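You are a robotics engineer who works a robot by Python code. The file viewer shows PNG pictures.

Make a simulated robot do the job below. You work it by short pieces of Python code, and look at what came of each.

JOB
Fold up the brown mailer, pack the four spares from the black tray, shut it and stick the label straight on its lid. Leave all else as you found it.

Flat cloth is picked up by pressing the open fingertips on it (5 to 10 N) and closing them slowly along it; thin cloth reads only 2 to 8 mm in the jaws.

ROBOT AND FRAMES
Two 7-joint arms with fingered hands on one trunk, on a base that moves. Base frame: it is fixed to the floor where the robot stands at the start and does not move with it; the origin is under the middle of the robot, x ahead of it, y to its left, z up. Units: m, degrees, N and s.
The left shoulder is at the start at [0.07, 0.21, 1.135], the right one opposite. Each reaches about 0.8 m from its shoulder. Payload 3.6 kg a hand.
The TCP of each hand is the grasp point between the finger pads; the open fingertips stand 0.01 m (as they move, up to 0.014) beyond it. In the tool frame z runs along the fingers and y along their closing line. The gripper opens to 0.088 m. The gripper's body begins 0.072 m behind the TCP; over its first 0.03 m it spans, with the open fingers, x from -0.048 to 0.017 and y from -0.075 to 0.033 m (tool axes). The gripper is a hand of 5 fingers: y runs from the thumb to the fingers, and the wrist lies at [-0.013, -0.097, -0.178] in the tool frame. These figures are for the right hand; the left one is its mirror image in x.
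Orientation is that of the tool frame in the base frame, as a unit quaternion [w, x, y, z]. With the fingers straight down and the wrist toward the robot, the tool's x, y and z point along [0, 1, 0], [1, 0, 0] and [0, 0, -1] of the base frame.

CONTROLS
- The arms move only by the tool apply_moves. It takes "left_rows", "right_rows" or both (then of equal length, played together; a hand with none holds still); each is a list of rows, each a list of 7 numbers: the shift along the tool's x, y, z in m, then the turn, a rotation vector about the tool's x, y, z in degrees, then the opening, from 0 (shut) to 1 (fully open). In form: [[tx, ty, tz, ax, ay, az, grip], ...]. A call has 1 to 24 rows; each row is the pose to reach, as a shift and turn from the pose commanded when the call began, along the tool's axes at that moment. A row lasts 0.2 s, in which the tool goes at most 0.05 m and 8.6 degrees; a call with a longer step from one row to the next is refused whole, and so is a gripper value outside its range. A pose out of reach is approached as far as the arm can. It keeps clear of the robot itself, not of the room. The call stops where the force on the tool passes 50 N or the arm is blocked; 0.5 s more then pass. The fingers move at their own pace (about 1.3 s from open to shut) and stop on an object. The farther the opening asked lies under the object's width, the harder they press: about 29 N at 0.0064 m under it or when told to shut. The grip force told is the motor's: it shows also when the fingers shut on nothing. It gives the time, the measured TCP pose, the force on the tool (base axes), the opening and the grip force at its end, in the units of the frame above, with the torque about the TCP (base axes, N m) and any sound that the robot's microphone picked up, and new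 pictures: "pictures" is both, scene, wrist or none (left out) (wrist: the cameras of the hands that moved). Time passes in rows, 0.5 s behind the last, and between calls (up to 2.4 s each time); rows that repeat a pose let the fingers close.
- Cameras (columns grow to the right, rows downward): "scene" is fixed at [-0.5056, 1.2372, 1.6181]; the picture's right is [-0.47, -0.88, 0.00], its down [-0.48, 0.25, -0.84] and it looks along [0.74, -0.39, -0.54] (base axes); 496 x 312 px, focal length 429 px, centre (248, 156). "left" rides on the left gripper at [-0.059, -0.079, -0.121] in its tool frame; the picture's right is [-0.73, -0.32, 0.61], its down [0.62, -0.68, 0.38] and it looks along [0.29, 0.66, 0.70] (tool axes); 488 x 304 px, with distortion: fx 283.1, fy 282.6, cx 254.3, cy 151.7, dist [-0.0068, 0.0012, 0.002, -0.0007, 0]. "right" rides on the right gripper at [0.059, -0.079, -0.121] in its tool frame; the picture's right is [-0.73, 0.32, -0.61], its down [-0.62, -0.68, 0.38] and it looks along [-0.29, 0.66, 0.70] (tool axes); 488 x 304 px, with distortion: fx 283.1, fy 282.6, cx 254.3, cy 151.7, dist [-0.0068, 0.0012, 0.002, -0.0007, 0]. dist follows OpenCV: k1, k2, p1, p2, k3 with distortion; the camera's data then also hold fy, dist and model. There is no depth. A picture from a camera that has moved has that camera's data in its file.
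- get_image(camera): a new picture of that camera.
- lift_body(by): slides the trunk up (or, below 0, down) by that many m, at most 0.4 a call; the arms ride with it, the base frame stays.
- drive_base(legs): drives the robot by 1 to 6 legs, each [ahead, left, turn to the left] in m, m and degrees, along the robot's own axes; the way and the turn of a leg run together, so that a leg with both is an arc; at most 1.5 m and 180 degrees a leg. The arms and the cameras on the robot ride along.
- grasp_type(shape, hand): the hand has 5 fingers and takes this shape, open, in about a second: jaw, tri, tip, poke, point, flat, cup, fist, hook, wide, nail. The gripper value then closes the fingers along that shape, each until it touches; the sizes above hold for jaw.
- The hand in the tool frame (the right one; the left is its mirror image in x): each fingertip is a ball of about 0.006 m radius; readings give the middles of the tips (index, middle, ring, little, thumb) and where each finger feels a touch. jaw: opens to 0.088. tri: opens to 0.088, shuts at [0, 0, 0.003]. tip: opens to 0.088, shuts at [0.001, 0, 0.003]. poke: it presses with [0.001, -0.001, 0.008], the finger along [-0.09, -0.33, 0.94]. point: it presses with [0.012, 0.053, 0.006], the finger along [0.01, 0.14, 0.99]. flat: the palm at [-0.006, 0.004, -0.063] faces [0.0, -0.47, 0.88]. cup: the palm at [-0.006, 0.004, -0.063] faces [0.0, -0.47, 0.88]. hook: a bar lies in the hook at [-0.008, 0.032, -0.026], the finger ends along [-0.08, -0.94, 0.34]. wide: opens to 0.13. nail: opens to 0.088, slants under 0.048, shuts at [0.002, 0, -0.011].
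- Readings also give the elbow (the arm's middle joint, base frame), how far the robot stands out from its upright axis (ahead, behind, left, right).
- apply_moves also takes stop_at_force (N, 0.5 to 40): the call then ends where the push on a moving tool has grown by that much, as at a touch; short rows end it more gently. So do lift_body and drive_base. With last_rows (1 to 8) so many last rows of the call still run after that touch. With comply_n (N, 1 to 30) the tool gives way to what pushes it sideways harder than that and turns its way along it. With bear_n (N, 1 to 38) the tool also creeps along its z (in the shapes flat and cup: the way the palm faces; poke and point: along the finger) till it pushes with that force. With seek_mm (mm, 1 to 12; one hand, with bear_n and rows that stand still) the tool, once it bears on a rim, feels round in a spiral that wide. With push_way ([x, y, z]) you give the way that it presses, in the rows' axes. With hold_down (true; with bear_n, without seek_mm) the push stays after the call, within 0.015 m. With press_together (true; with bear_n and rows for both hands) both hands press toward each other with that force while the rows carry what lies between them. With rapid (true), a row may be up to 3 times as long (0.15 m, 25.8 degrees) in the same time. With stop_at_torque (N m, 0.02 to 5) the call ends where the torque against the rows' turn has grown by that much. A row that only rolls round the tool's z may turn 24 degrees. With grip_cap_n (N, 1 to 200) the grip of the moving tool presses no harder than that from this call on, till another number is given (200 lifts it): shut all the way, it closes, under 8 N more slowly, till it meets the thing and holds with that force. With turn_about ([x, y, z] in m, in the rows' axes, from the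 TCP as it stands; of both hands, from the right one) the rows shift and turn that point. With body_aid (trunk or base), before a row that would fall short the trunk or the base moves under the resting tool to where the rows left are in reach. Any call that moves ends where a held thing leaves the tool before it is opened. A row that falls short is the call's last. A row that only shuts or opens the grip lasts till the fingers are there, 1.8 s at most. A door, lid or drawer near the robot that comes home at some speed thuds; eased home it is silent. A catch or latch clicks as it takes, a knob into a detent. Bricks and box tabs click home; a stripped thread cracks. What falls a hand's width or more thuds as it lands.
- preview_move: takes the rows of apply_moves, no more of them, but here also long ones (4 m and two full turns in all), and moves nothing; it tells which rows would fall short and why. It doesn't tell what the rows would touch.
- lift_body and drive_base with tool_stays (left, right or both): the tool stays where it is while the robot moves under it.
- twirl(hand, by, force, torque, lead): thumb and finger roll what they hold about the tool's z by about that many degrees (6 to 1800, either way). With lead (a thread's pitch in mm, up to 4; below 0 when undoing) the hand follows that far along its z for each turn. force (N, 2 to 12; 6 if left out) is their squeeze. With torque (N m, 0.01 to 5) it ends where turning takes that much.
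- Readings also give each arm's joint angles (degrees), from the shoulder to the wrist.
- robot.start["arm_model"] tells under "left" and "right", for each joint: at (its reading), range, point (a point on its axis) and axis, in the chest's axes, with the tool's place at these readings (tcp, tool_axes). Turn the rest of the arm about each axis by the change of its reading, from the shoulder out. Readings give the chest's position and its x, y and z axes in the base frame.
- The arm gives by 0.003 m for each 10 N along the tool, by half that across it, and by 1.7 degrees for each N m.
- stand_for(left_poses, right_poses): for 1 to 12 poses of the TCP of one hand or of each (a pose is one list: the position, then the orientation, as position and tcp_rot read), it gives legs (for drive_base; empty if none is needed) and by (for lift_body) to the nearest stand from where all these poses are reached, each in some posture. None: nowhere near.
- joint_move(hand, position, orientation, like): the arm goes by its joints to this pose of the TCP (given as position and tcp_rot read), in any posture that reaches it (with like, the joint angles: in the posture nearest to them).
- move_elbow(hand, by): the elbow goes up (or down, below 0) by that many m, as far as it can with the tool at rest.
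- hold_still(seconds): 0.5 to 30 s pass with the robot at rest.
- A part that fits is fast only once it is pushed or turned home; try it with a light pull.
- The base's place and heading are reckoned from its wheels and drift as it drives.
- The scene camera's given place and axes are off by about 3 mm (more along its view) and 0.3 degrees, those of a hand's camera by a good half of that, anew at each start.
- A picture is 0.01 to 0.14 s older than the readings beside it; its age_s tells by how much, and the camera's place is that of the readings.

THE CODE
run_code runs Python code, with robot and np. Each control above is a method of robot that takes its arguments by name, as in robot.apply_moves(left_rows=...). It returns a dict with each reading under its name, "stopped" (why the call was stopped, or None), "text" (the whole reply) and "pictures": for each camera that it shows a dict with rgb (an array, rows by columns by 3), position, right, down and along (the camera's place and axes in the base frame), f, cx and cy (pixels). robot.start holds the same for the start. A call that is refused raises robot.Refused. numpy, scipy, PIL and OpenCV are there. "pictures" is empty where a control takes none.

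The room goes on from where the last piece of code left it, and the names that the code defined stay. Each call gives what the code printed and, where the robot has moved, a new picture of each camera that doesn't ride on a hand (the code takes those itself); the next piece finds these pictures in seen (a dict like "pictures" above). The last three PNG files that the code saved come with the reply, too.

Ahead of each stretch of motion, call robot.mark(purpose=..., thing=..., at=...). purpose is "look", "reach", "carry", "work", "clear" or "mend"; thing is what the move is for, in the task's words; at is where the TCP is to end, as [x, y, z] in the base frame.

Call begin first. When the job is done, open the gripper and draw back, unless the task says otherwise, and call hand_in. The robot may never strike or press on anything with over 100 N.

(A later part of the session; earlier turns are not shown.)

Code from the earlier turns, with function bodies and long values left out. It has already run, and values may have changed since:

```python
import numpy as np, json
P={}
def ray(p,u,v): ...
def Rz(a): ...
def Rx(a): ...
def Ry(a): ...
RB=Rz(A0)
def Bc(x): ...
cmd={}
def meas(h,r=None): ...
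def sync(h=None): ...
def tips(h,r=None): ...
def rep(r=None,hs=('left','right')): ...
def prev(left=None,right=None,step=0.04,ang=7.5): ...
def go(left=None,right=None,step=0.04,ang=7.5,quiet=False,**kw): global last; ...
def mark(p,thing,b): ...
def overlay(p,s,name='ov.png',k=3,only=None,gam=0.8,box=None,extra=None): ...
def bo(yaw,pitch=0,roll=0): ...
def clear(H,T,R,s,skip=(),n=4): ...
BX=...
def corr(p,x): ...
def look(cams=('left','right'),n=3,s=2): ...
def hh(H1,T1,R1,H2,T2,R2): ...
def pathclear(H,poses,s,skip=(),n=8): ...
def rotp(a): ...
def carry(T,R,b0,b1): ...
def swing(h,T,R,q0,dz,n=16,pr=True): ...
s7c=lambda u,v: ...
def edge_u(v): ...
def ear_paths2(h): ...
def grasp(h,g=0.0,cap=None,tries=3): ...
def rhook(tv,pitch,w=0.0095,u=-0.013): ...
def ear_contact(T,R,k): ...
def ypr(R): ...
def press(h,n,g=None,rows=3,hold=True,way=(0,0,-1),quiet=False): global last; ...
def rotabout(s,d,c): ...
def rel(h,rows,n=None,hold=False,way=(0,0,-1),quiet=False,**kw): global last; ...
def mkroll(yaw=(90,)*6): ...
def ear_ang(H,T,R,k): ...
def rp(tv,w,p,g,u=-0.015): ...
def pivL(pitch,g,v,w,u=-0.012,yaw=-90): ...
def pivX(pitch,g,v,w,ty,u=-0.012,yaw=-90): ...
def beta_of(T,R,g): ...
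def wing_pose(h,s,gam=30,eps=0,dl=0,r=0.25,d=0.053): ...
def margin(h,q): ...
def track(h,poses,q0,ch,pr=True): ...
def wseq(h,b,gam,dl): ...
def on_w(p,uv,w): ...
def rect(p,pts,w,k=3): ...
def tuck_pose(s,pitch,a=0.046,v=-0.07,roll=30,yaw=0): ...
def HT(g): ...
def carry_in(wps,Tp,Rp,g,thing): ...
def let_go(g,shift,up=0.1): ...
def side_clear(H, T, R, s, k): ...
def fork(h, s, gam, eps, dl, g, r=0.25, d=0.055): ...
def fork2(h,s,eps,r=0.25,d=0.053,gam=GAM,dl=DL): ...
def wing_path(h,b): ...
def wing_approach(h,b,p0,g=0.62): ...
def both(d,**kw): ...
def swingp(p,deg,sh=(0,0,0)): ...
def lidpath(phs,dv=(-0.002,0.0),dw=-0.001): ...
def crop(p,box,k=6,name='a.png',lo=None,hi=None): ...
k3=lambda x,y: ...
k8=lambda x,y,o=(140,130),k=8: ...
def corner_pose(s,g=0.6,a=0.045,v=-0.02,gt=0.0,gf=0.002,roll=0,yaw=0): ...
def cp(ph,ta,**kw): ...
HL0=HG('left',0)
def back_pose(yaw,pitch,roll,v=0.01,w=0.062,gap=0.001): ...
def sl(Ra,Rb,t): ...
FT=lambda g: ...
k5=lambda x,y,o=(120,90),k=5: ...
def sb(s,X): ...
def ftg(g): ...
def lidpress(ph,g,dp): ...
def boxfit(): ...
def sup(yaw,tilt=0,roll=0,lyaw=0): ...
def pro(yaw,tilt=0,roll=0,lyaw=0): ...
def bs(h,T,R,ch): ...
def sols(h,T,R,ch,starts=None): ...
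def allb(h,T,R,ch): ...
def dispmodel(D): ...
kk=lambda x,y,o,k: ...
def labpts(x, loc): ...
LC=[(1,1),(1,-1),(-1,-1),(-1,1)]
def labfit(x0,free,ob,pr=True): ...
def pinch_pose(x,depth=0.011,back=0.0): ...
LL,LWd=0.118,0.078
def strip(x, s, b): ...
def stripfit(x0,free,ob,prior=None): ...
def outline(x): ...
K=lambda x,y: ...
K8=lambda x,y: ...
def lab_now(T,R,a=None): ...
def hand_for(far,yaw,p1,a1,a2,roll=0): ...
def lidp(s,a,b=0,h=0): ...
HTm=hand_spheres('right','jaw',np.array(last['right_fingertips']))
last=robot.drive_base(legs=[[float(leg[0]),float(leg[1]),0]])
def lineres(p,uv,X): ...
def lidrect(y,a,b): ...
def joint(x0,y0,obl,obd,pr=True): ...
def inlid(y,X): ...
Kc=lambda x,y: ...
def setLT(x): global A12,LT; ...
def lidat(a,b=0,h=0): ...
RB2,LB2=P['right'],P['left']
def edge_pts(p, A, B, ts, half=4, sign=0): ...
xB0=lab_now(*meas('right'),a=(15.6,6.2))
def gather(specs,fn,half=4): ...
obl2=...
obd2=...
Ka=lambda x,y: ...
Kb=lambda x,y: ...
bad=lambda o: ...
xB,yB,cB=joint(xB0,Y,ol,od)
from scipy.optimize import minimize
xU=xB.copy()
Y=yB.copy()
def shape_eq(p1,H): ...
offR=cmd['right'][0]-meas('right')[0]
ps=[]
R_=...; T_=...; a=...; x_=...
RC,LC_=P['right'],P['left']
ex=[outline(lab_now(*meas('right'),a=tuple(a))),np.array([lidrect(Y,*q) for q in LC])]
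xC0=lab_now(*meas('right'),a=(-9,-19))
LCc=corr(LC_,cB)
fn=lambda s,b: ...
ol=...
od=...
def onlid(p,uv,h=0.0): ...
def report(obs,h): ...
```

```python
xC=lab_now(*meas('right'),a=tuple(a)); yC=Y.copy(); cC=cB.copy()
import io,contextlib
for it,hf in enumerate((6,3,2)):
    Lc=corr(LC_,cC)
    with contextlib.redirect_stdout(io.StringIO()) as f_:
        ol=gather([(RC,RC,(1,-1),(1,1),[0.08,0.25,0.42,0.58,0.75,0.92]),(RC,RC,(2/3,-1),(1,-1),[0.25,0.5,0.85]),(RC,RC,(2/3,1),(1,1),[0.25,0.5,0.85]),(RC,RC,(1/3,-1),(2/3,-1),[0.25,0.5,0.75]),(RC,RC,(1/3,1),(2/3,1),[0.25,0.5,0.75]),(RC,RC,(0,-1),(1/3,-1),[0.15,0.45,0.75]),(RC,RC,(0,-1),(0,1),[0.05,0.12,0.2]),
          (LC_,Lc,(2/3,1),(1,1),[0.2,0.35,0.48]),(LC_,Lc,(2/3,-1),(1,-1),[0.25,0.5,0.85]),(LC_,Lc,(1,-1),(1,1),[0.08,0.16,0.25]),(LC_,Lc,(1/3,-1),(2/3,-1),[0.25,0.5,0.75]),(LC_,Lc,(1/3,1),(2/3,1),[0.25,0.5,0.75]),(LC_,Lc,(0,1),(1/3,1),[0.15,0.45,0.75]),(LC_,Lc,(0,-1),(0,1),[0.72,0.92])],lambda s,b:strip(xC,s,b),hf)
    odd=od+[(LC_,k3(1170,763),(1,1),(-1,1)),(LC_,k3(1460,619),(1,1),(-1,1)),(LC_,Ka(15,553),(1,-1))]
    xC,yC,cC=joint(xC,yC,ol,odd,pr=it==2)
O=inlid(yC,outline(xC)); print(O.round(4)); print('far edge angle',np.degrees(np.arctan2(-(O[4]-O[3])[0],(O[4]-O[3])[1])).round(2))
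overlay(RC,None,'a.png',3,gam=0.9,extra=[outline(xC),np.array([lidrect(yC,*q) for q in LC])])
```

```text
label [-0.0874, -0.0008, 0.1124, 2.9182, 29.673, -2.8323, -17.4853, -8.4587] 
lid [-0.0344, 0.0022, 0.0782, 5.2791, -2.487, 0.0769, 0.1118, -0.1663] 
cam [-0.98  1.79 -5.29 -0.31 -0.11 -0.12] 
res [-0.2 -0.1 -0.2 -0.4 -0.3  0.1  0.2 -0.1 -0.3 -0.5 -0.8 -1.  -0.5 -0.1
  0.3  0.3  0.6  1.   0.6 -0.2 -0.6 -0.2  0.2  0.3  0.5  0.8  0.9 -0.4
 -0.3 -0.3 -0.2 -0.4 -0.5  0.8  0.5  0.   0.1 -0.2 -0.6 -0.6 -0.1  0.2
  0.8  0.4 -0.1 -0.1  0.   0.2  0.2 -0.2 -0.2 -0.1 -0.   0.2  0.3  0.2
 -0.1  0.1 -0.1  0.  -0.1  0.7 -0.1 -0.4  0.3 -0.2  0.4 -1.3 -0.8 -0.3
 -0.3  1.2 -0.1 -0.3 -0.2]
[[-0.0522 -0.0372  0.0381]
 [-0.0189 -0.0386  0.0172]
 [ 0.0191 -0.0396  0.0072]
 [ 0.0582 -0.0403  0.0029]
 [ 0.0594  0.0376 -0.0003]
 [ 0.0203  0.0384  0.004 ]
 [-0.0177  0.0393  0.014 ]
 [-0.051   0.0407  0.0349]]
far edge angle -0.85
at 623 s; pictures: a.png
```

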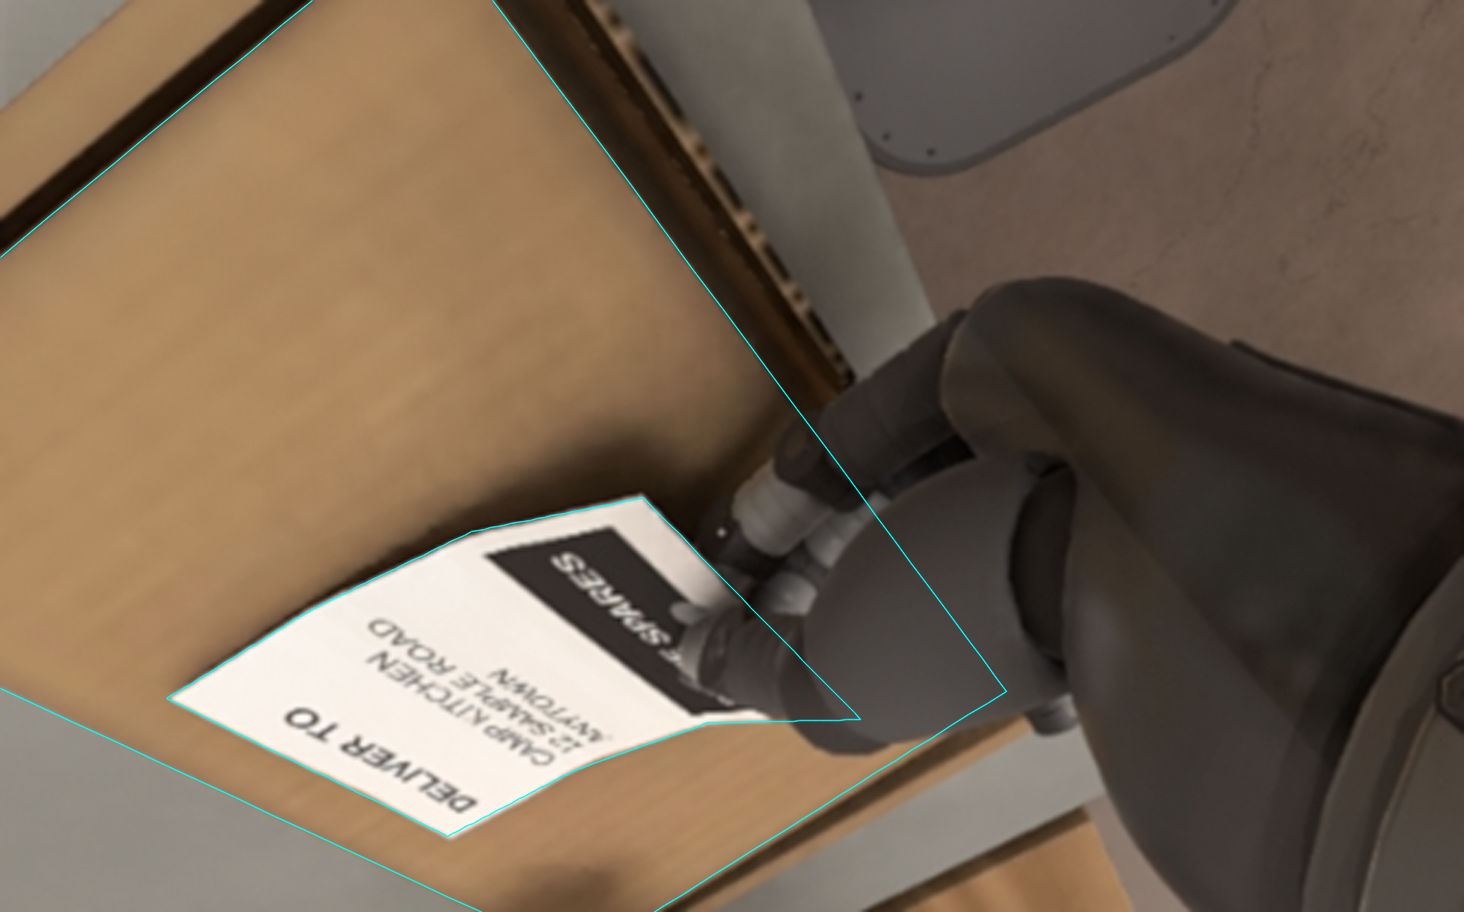

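```python
Y=yC.copy(); cB=cC.copy()
T,R=cmd['right']; piv=strip(xC,1,0)
Q=Rz(Y[3])@Rz(0.9)@Rx(2.3)@Rz(-Y[3]); Tn=piv+Q@(T-piv)+Rz(Y[3])@np.array([0.0008,0.0012,-0.0012]); Rn=Q@R
print((Tn-T).round(4),clear(HTm,Tn,Rn,BX,n=1))
Rl=bo(-88,10,-6); ftl=np.array(last['left_fingertips']); print(ftl.tolist(),(ftl@Rl.T)[:,2].round(4))
def ltip(a,b,h): return lidat(a,b,h+0.0065)-Rl@((ftl[0]+ftl[1])/2)
wl=[(ltip(0.040,0.02,0.026),Rl,0,0.02),(ltip(0.040,0.001,0.008),Rl,0,0.008)]
print(hh(HL0,wl[-1][0],Rl,HTm,Tn,Rn))
mark('reach','label: its far end, to press it on',wl[-1][0])
r=go(left=wl,right=[(Tn,Rn,0)],quiet=True); print(r['stopped'],r['left_ft_force'],r['right_ft_force'])
mark('work','label: press its far end on',ltip(0.04,0.001,0))
press('left',6,rows=6); rep(hs=('right',))
look(('right','left','scene'))
ex=[np.array([lidat(a*LL/2,b*LWd/2) for a,b in LC]),np.array([lidrect(Y,*q) for q in LC])]
overlay(P['right'],None,'a.png',3,gam=0.9,extra=ex); overlay(corr(P['left'],cB),None,'b.png',3,gam=0.9,extra=ex); overlay(P['scene'],None,'c.png',8,box=(140,130,290,250))
```

```text
[ 0.001  -0.0014 -0.0013] [(0.01, 'front', 'f1_0.5', [-0.171, -0.003, 0.0])]
[[-0.0054, 0.0021, 0.0027], [0.0091, 0.0026, 0.0022], [0.0237, 0.0028, 0.0001], [0.0359, 0.0045, -0.011], [0.0014, 0.0035, -0.0001]] [-0.0017 -0.0027 -0.0021  0.0078  0.0006]
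(0.065, 'f0_0.9', 'th_1.0')
None [0.3, 0.4, 0.2] [0.8, -0.2, -0.7]
t 627.7 stopped: None
  left T [0.0043 0.0099 0.0891] ypr [-82.6  10.   -5.8] F [-2.  -1.8  6.8] w 0.0001 ff 22.3 q [75, 14, -131, 68, 2, 20, 78] elb [-0.11  0.3   0.46]
  | left_mean force: [-0.08, -0.54, 2.01]
  | left_still pressing with: 6
  | left_touch: [-, [0.0099, 0.0004, 0.0045], -, -, -]
  | right_mean force: [0.5, 0.14, -0.19]
  | right_touch: [[0.0059, -0.0016, 0.0018], [-0.0084, 0.0002, 0.0021], -, -, [0.0008, -0.0024, 0.002]]
  | left joints allow a turn about the tool's z of: [50.0, -180.0]
t 627.7 stopped: None
  right T [-0.0802 -0.0069  0.1058] ypr [-160.3  -60.5  -17.3] F [ 1.9  0.6 -0.7] w 0.0 ff 7.9 q [37, 41, -86, 113, 29, -52, -116] elb [-0.27 -0.35  0.36]
  | left_mean force: [-0.08, -0.54, 2.01]
  | left_still pressing with: 6
  | left_touch: [-, [0.0099, 0.0004, 0.0045], -, -, -]
  | right_mean force: [0.5, 0.14, -0.19]
  | right_touch: [[0.0059, -0.0016, 0.0018], [-0.0084, 0.0002, 0.0021], -, -, [0.0008, -0.0024, 0.002]]
  | left joints allow a turn about the tool's z of: [50.0, -180.0]
at 628 s; pictures: scene, a.png, b.png, c.png
```

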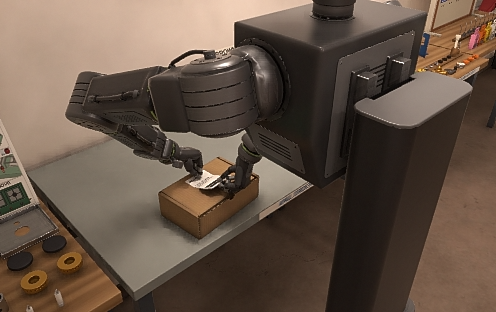

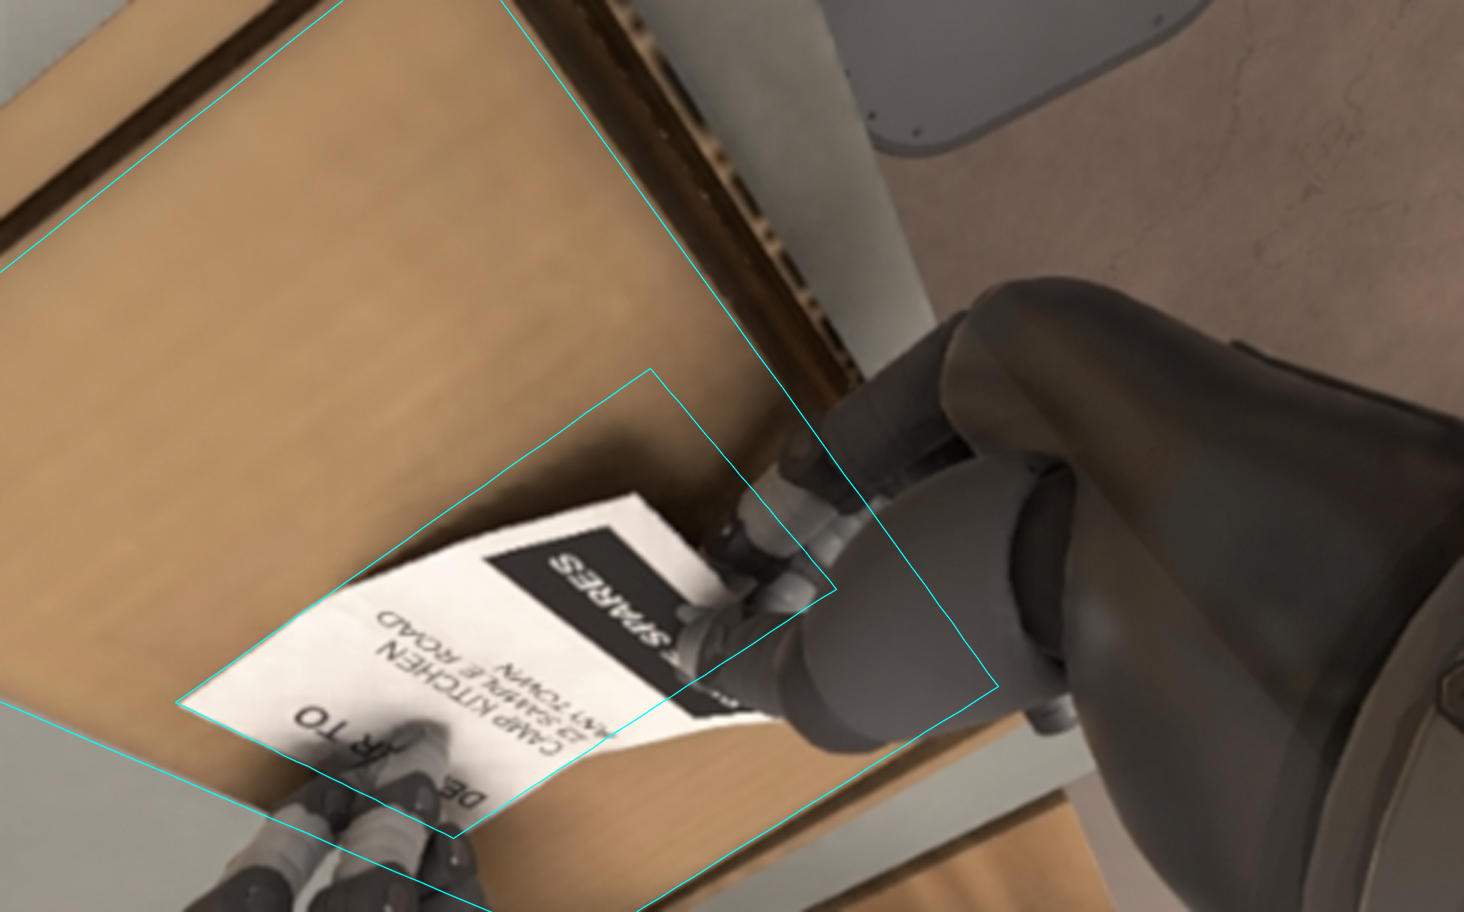

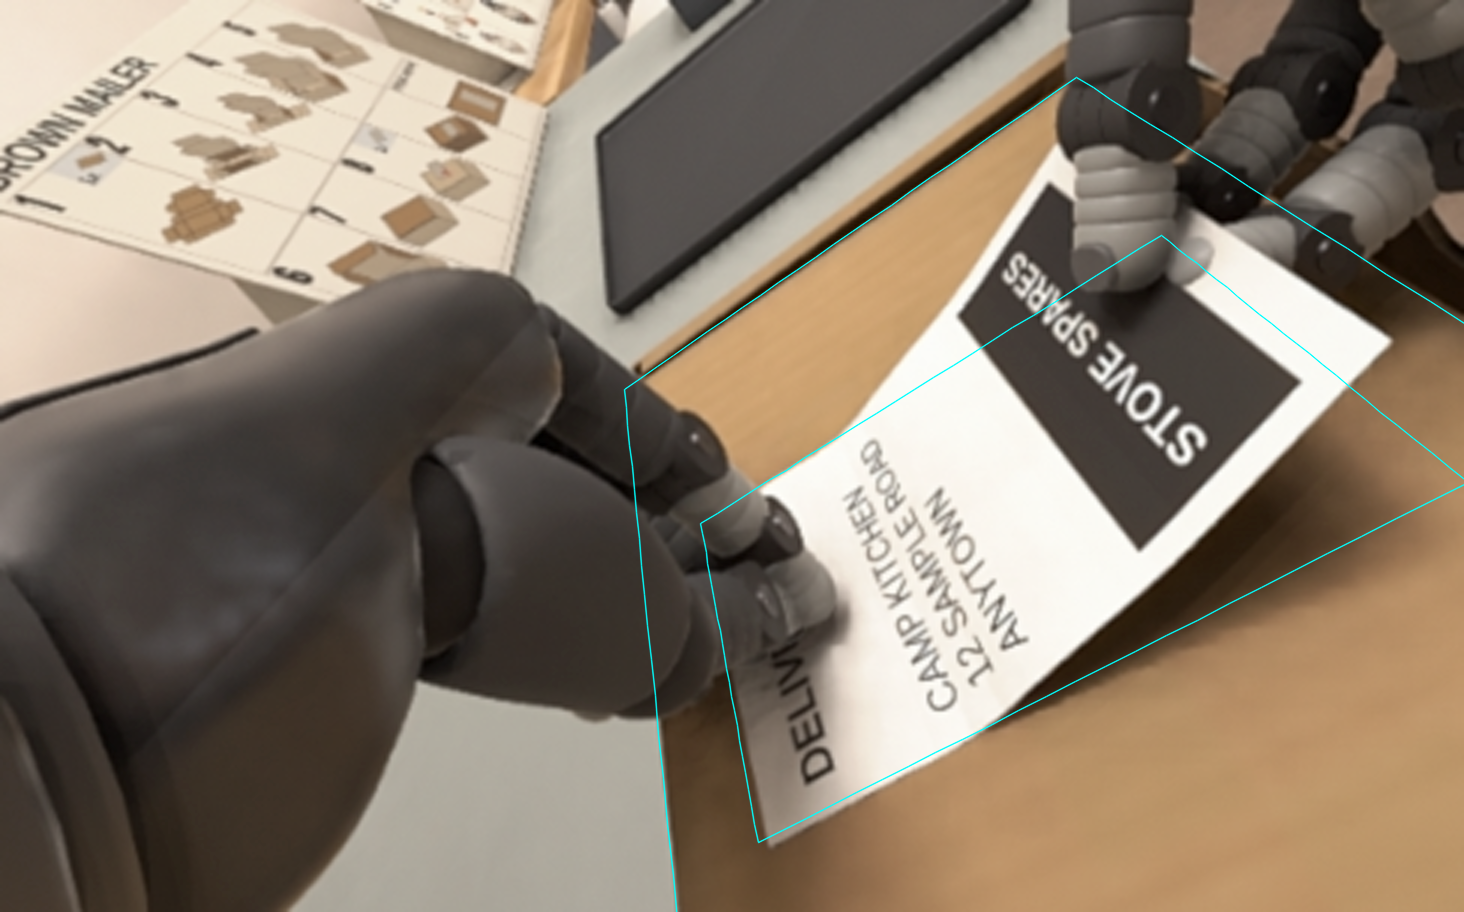

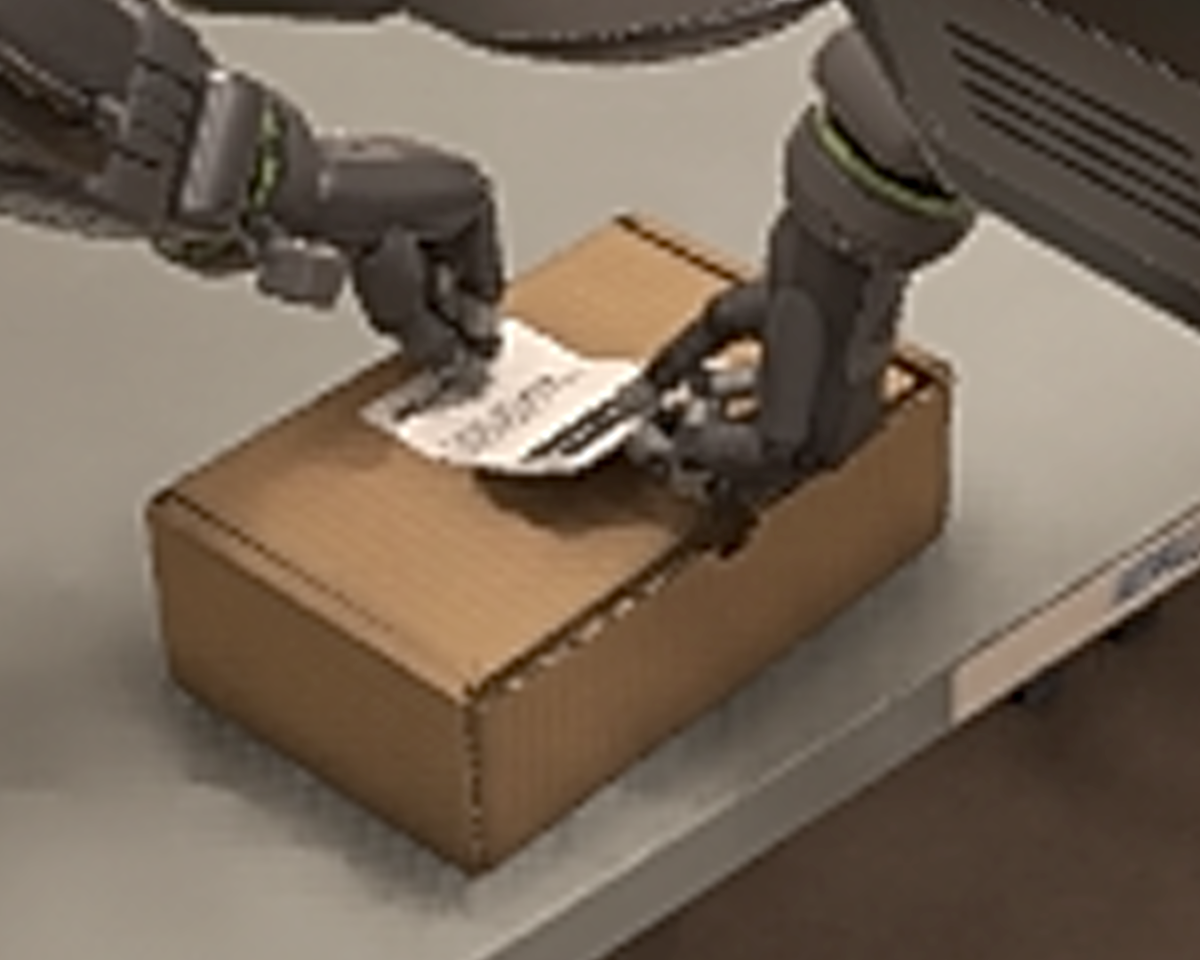

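```python
T,R=cmd['right']; Zb=Rz(Y[3])
wr=[(T+Zb@np.array([-0.002,0,0.002]),R,0.13,0.0012),(T+Zb@np.array([-0.036,0,0.009]),R,0.13,0.008),(T+Zb@np.array([-0.075,-0.04,0.035]),R,0.3,0.02)]
pathclear(HT(0.14),[(T,R)]+wr,BX)
prev(right=wr)
mark('clear','label: let go of its near end',wr[-1][0])
go(right=wr,stop_at_force=6)
look(('right','left','scene'))
overlay(P['right'],None,'a.png',3,gam=0.9,extra=ex); overlay(P['left'],None,'b.png',3,gam=0.9); overlay(P['scene'],None,'c.png',8,box=(140,130,290,250))
```

```text
seg 0 (0.0055, 'lid', 'f0_0.9', [0.287, -0.011, -0.015]) tab (0.0828, 'f1_0.6')
  seg 1 (0.0076, 'lid', 'f0_0.9', [0.289, -0.011, -0.017]) tab (0.0848, 'f1_0.6')
  seg 2 (0.0142, 'front', 'f0_1.0', [-0.175, -0.009, 0.001]) tab (0.0918, 'f1_0.6')
12 rows; every row is in reach
right fingertips at the last pose, as now bent (base frame): [[0.321, 0.788, 0.955], [0.312, 0.797, 0.958], [0.274, 0.773, 0.995], [0.266, 0.778, 1.001], [0.322, 0.793, 0.964]]
t 633.5 stopped: None
  left T [0.0048 0.01   0.0889] ypr [-82.6  10.   -5.8] F [-0.9  0.4  5.3] w 0.0001 ff 21.7 q [75, 14, -131, 68, 2, 20, 78] elb [-0.11  0.3   0.45]
  right T [-0.1525 -0.0537  0.1388] ypr [-160.3  -60.5  -17.4] F [-0.2  0.1  0. ] w 0.0259 ff 0.0 q [32, 55, -87, 131, 21, -54, -111] elb [-0.31 -0.4   0.38]
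  | left_still pressing with: 6
  | left_touch: [-, [0.0106, 0.0009, 0.005], -, -, -]
  | right joints allow a turn about the tool's z of: [310.0, -30.0]
at 633 s; pictures: scene, a.png, b.png, c.png
```

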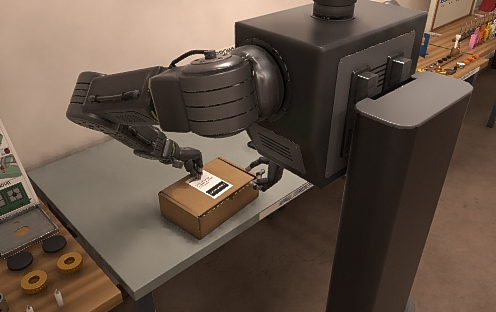

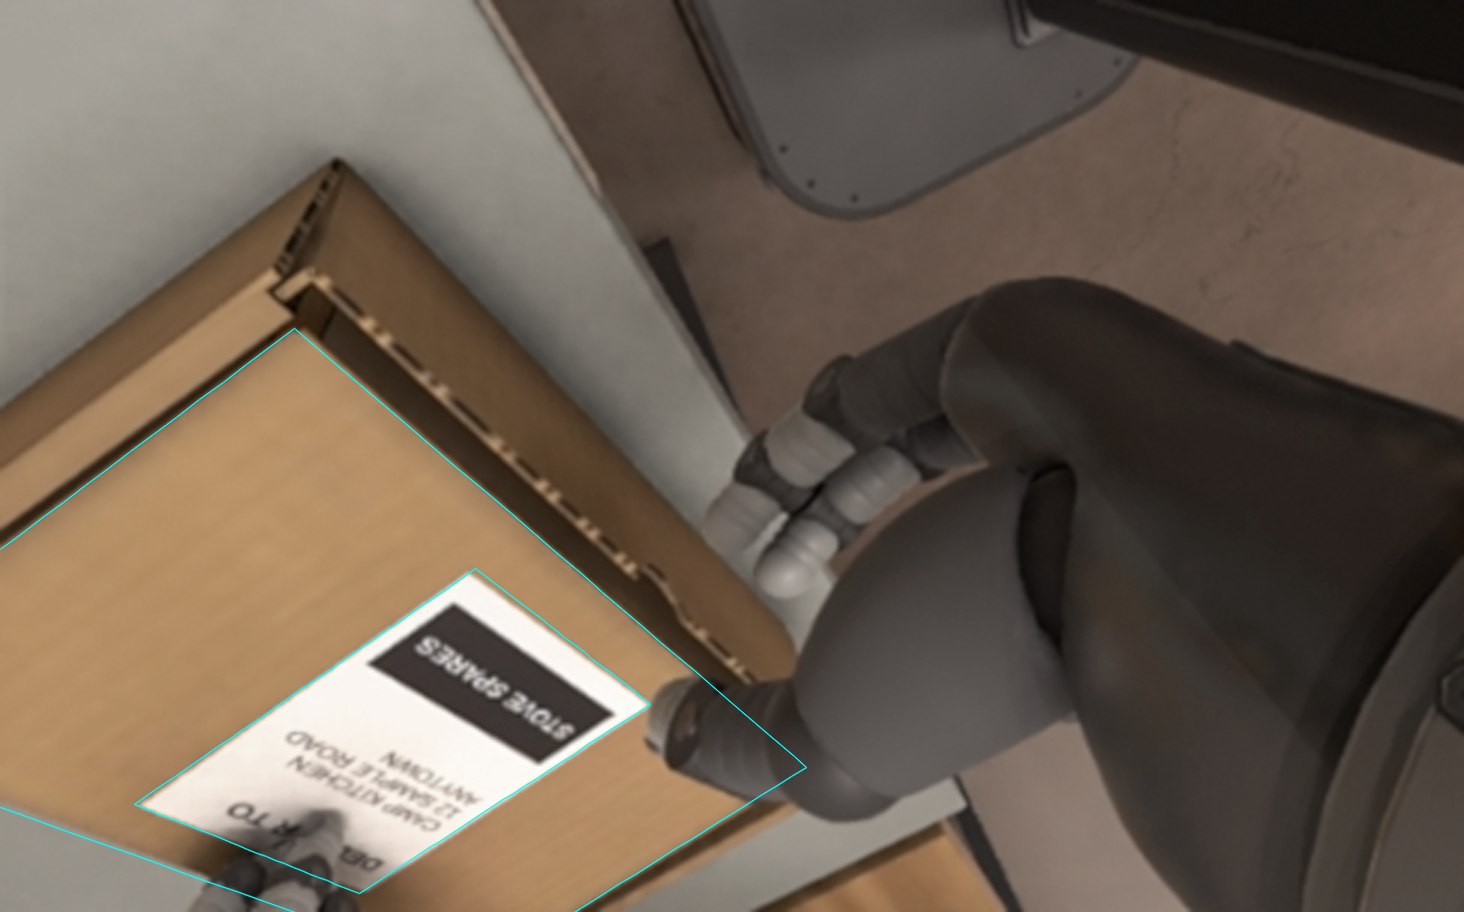

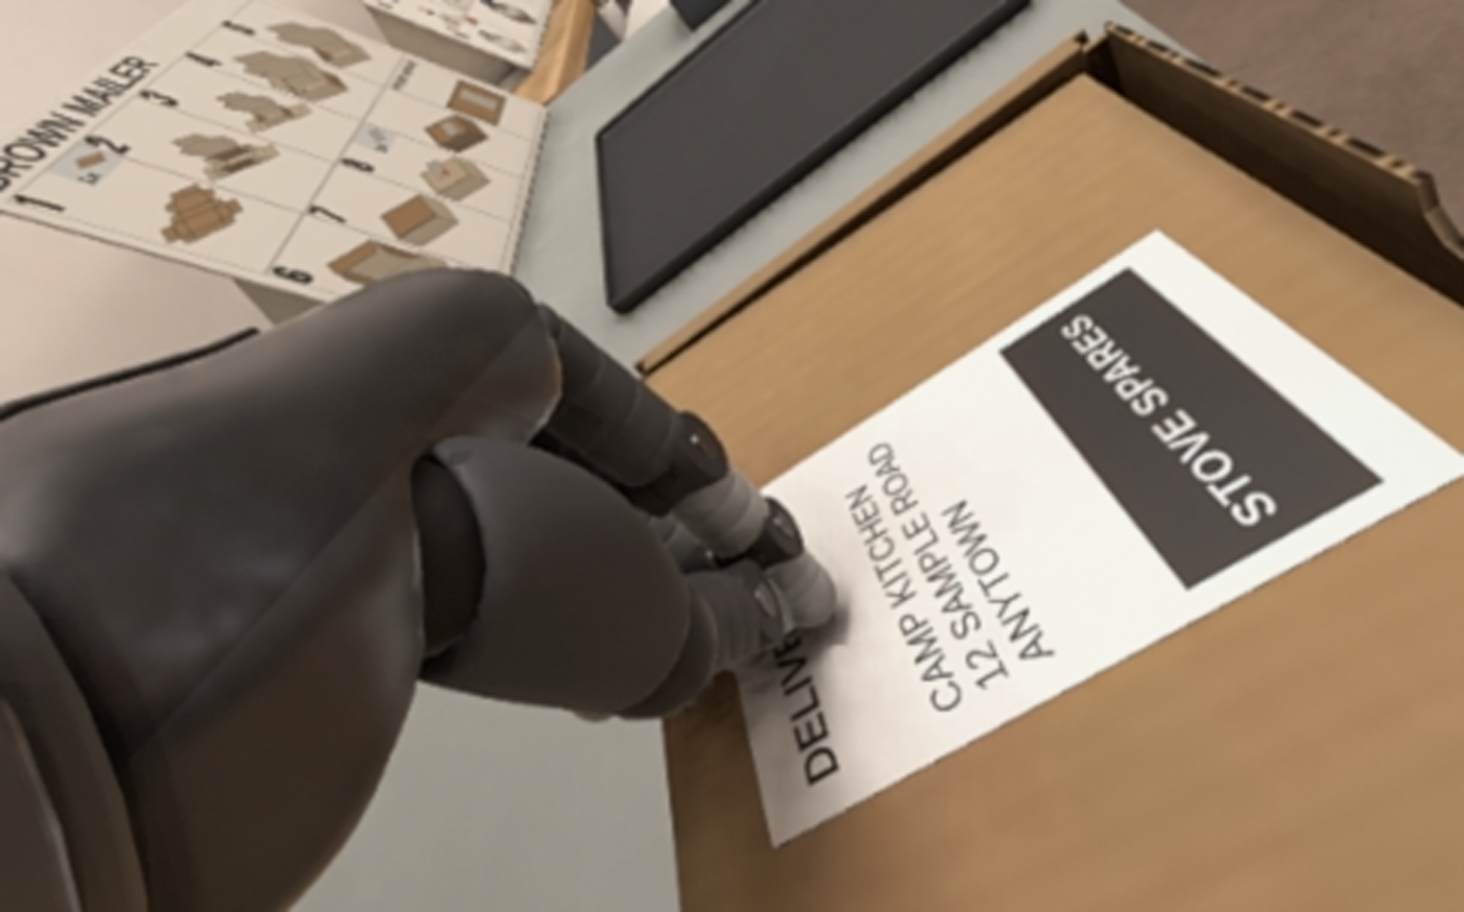

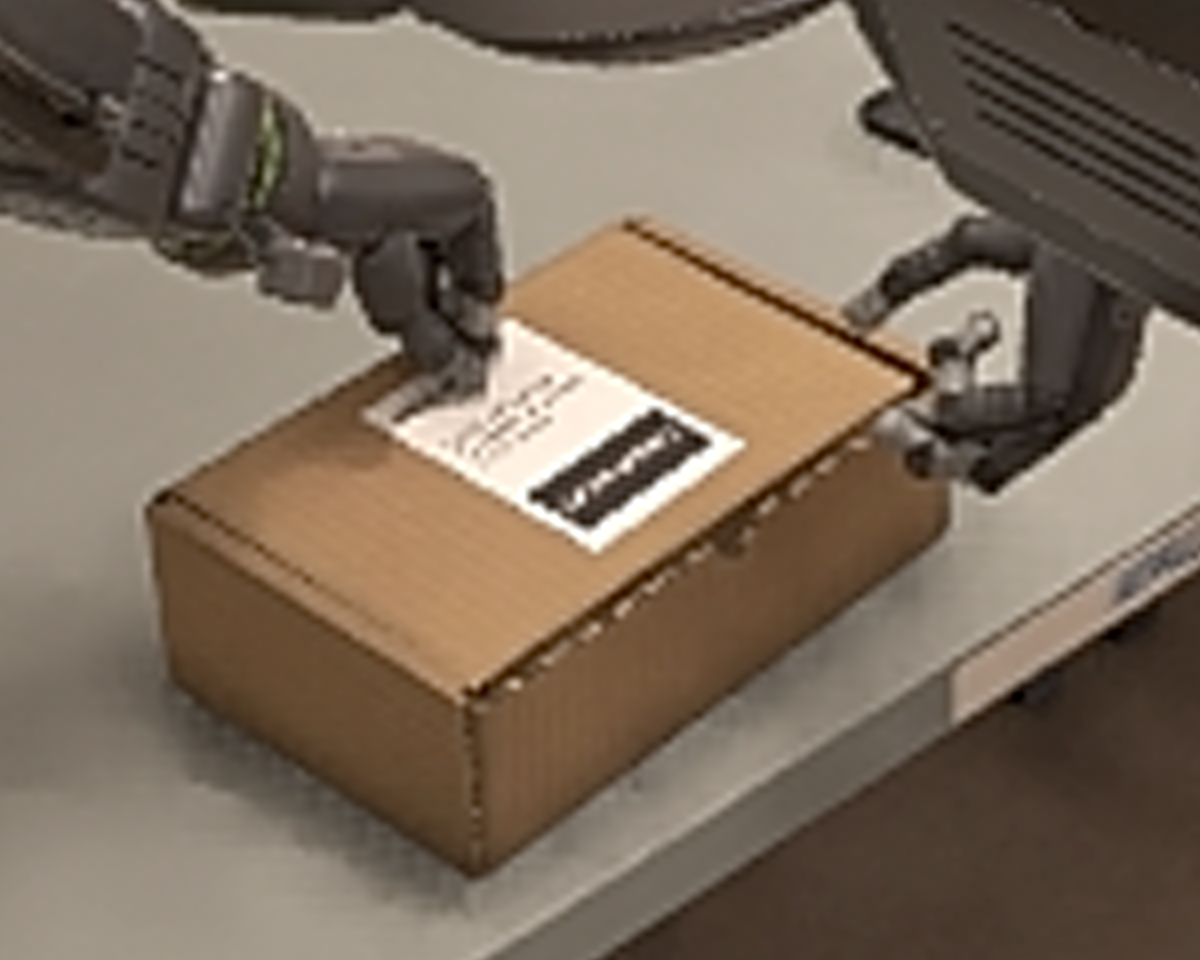

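```python
T0p,Rl_m=meas('left'); Rl=bo(-88,10,-5); sync('left')
Rlid=Rz(Y[3])@Ry(Y[4]); mid0=inlid(Y,tips('left')[1]); print('middle tip in lid',mid0.round(4))
def lmid(a,b,h): return lidat(a,b,mid0[2]+0.001+h)-Rl@np.array(last['left_fingertips'][1])
print(hh(HL0,lmid(-0.037,0,0),Rl,HT(0.3),*meas('right')))
for a,nm in ((0.002,'middle'),(-0.036,'near end')):
    a0=inlid(Y,tips('left')[1])[0]
    mark('work','label: press its '+nm+' on',lmid(a,0,0))
    go(left=[(lmid(a0-0.002,0,0.007),Rl,0),(lmid((a0+a)/2,0,0.011),Rl,0),(lmid(a+0.003,0,0.008),Rl,0),(lmid(a,0,0.003),Rl,0)],quiet=True)
    press('left',8,rows=7,hold=False); print('  tip in lid',inlid(Y,tips('left')[1]).round(4))
look(('right','left','scene'))
overlay(P['right'],None,'a.png',3,gam=0.9,extra=ex); overlay(P['left'],None,'b.png',3,gam=0.9); overlay(P['scene'],None,'c.png',8,box=(140,130,290,250))
```

```text
middle tip in lid [0.0496 0.002  0.0068]
(0.0572, 'f0_0.1', 'th_1.0')
t 636.4 stopped: None
  left T [-0.0428  0.0035  0.0864] ypr [-82.5  10.1  -4.9] F [ 1.4 -1.3  8.9] w 0.0001 ff 22.0 q [75, 17, -130, 81, 1, 9, 76] elb [-0.11  0.32  0.45]
  | left_mean force: [0.96, -0.73, 6.18]
  | left_touch: [-, [0.0102, 0.0012, 0.0049], -, -, -]
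  | right_mean force: [0.21, 0.06, 0.14]
  | left joints allow a turn about the tool's z of: [90.0, -200.0]
  tip in lid [ 0.0023 -0.0005  0.0054]
t 639.2 stopped: None
  left T [-0.0809  0.0006  0.0852] ypr [-82.6   9.9  -4.9] F [-0.2 -1.6  7.3] w 0.0001 ff 22.0 q [74, 19, -130, 89, 0, 2, 75] elb [-0.12  0.33  0.45]
  | left_mean force: [0.47, -0.41, 4.7]
  | left_touch: [-, [0.0104, 0.0014, 0.0056], [0.0272, 0.0013, 0.0079], -, -]
  | right_mean force: [0.02, 0.04, -0.02]
  | left joints allow a turn about the tool's z of: [290.0, -160.0]
  tip in lid [-0.0371  0.0013  0.0067]
at 639 s; pictures: scene, a.png, b.png, c.png
```

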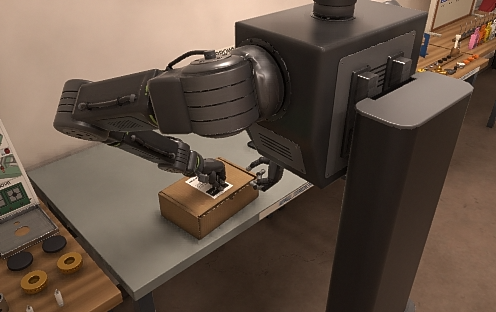

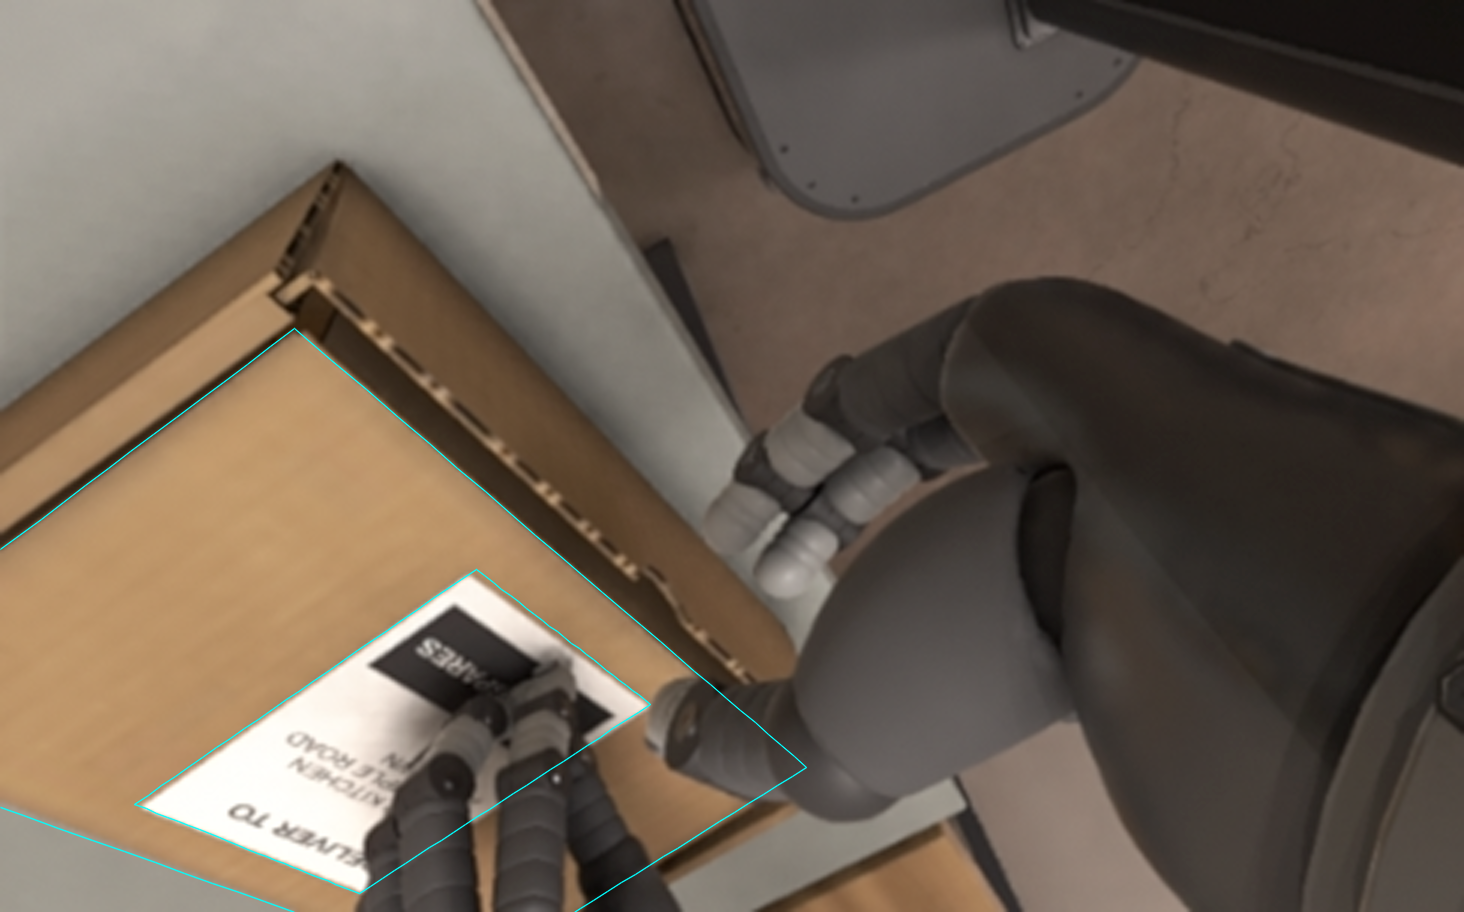

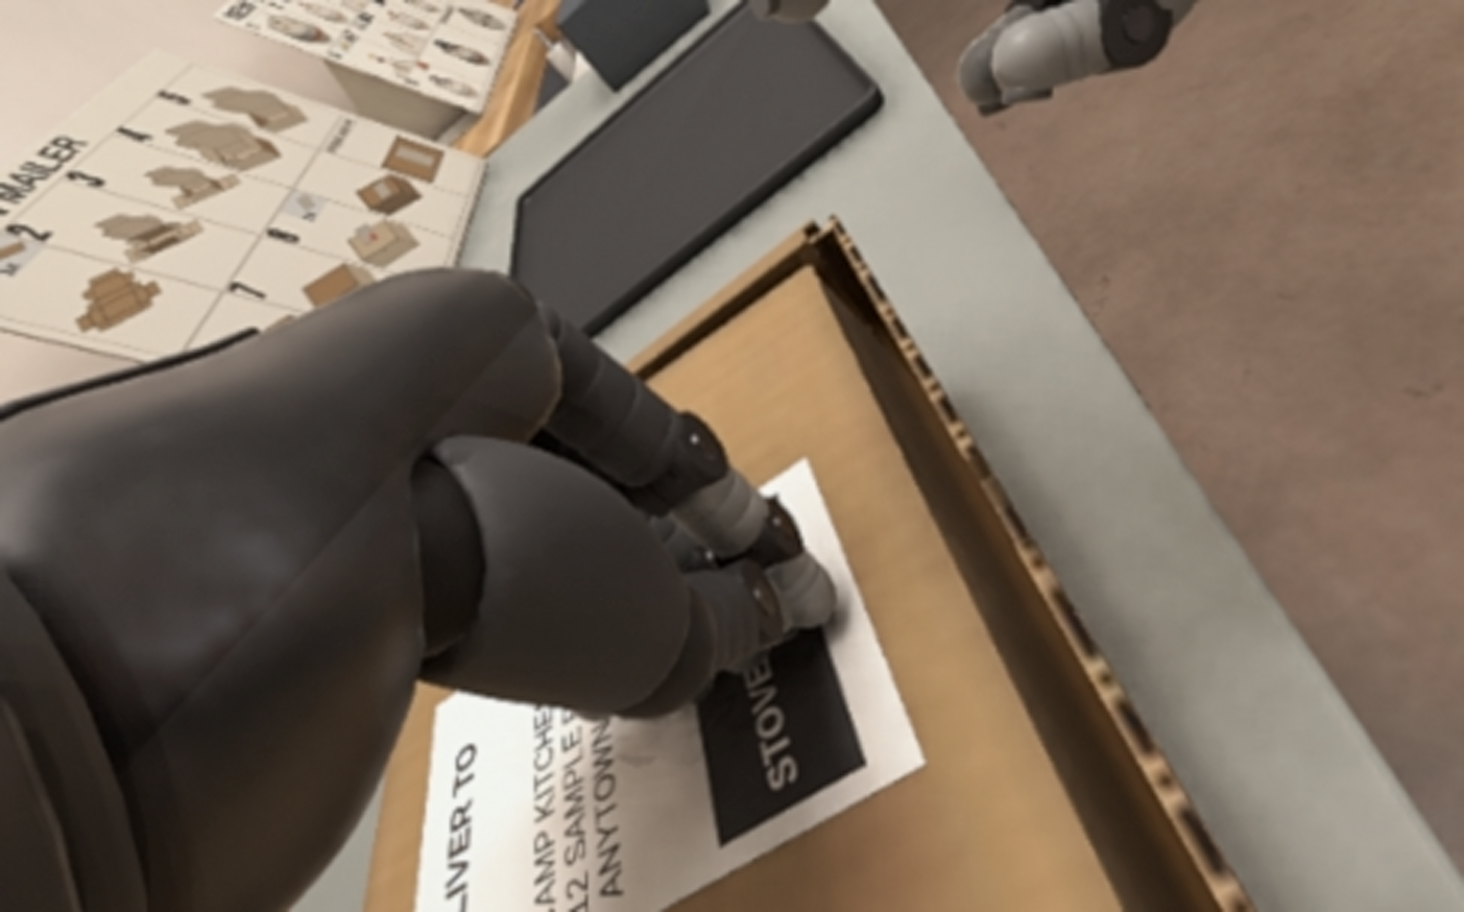

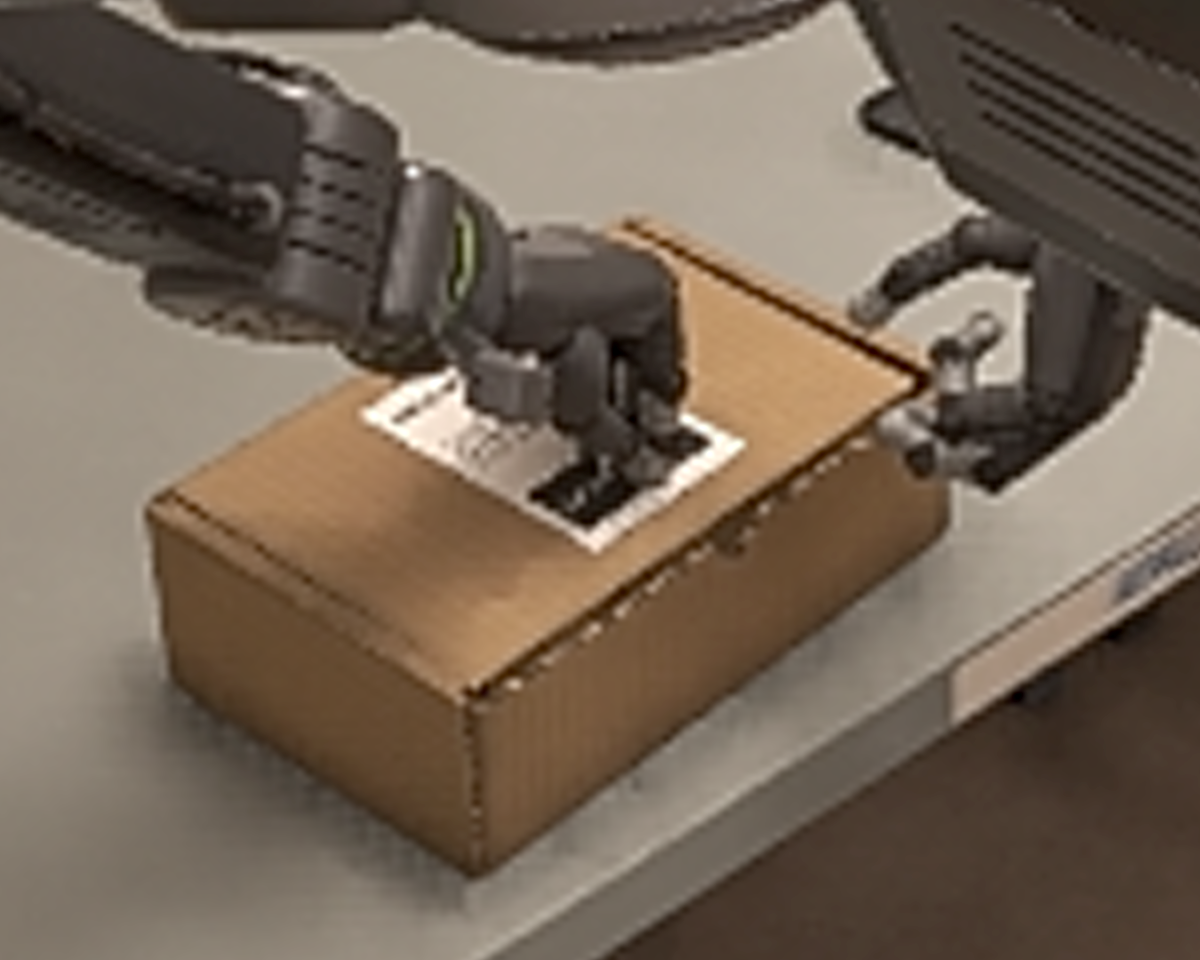

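```python
mark('work','label: press its near end on',cmd['left'][0])
press('left',13,rows=5,hold=False)
sync('left'); Tl,Rl=cmd['left']; Tr,Rr=cmd['right']
wl=[(Tl+[0,0,0.012],Rl,0),(Tl+[-0.005,0.025,0.05],Rl,0.2),(Tl+[-0.03,0.10,0.09],Rl,0.6),(Tl+[-0.055,0.19,0.11],Rl,1.0)]
wr=[(Tr+[-0.005,-0.17,0.045],Rr,1.0)]
prev(left=wl,right=wr,step=0.03)
mark('clear','labelled box: open the hands and draw back',wl[-1][0])
go(left=wl,right=wr,step=0.03)
look(('right','left','scene'))
overlay(P['right'],None,'a.png',3,gam=0.9); overlay(P['left'],None,'b.png',3,gam=0.9); overlay(P['scene'],None,'c.png',3)
```

```text
t 640.3 stopped: None
  left T [-0.0808  0.0003  0.0848] ypr [-82.6   9.9  -4.7] F [ 0.7 -0.6 11.8] w 0.0001 ff 21.6 q [74, 19, -130, 88, 0, 2, 75] elb [-0.12  0.33  0.45]
  | left_mean force: [0.52, -1.28, 11.17]
  | left_touch: [-, [0.0103, -0.0003, 0.0045], [0.0262, 0.0, 0.0054], -, -]
  | right_mean force: [0.15, -0.09, 0.08]
  | left joints allow a turn about the tool's z of: [290.0, -160.0]
10 rows; every row is in reach
left fingertips at the last pose, as now bent (base frame): [[0.26, 1.025, 1.009], [0.275, 1.032, 1.009], [0.287, 1.038, 1.009], [0.299, 1.043, 1.018], [0.267, 1.027, 1.012]]
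right fingertips at the last pose, as now bent (base frame): [[0.355, 0.621, 0.986], [0.347, 0.633, 0.99], [0.323, 0.613, 1.038], [0.315, 0.617, 1.043], [0.373, 0.63, 1.02]]
t 643.0 stopped: None
  left T [-0.1341  0.1894  0.1926] ypr [-82.5   9.9  -5.2] F [-1.1  0.3  0.5] w 0.0817 ff 0.1 q [99, 58, -146, 120, -28, 11, 90] elb [-0.22  0.5   0.56]
  right T [-0.1564 -0.2225  0.1832] ypr [-160.3  -60.3  -17.5] F [ 0.7 -0.3  0. ] w 0.0818 ff 0.0 q [38, 89, -88, 132, 52, -27, -143] elb [-0.4  -0.47  0.53]
  | left joints allow a turn about the tool's z of: [260.0, 0.0]
  | right joints allow a turn about the tool's z of: [10.0, -120.0]
at 643 s; pictures: scene, a.png, b.png, c.png
```

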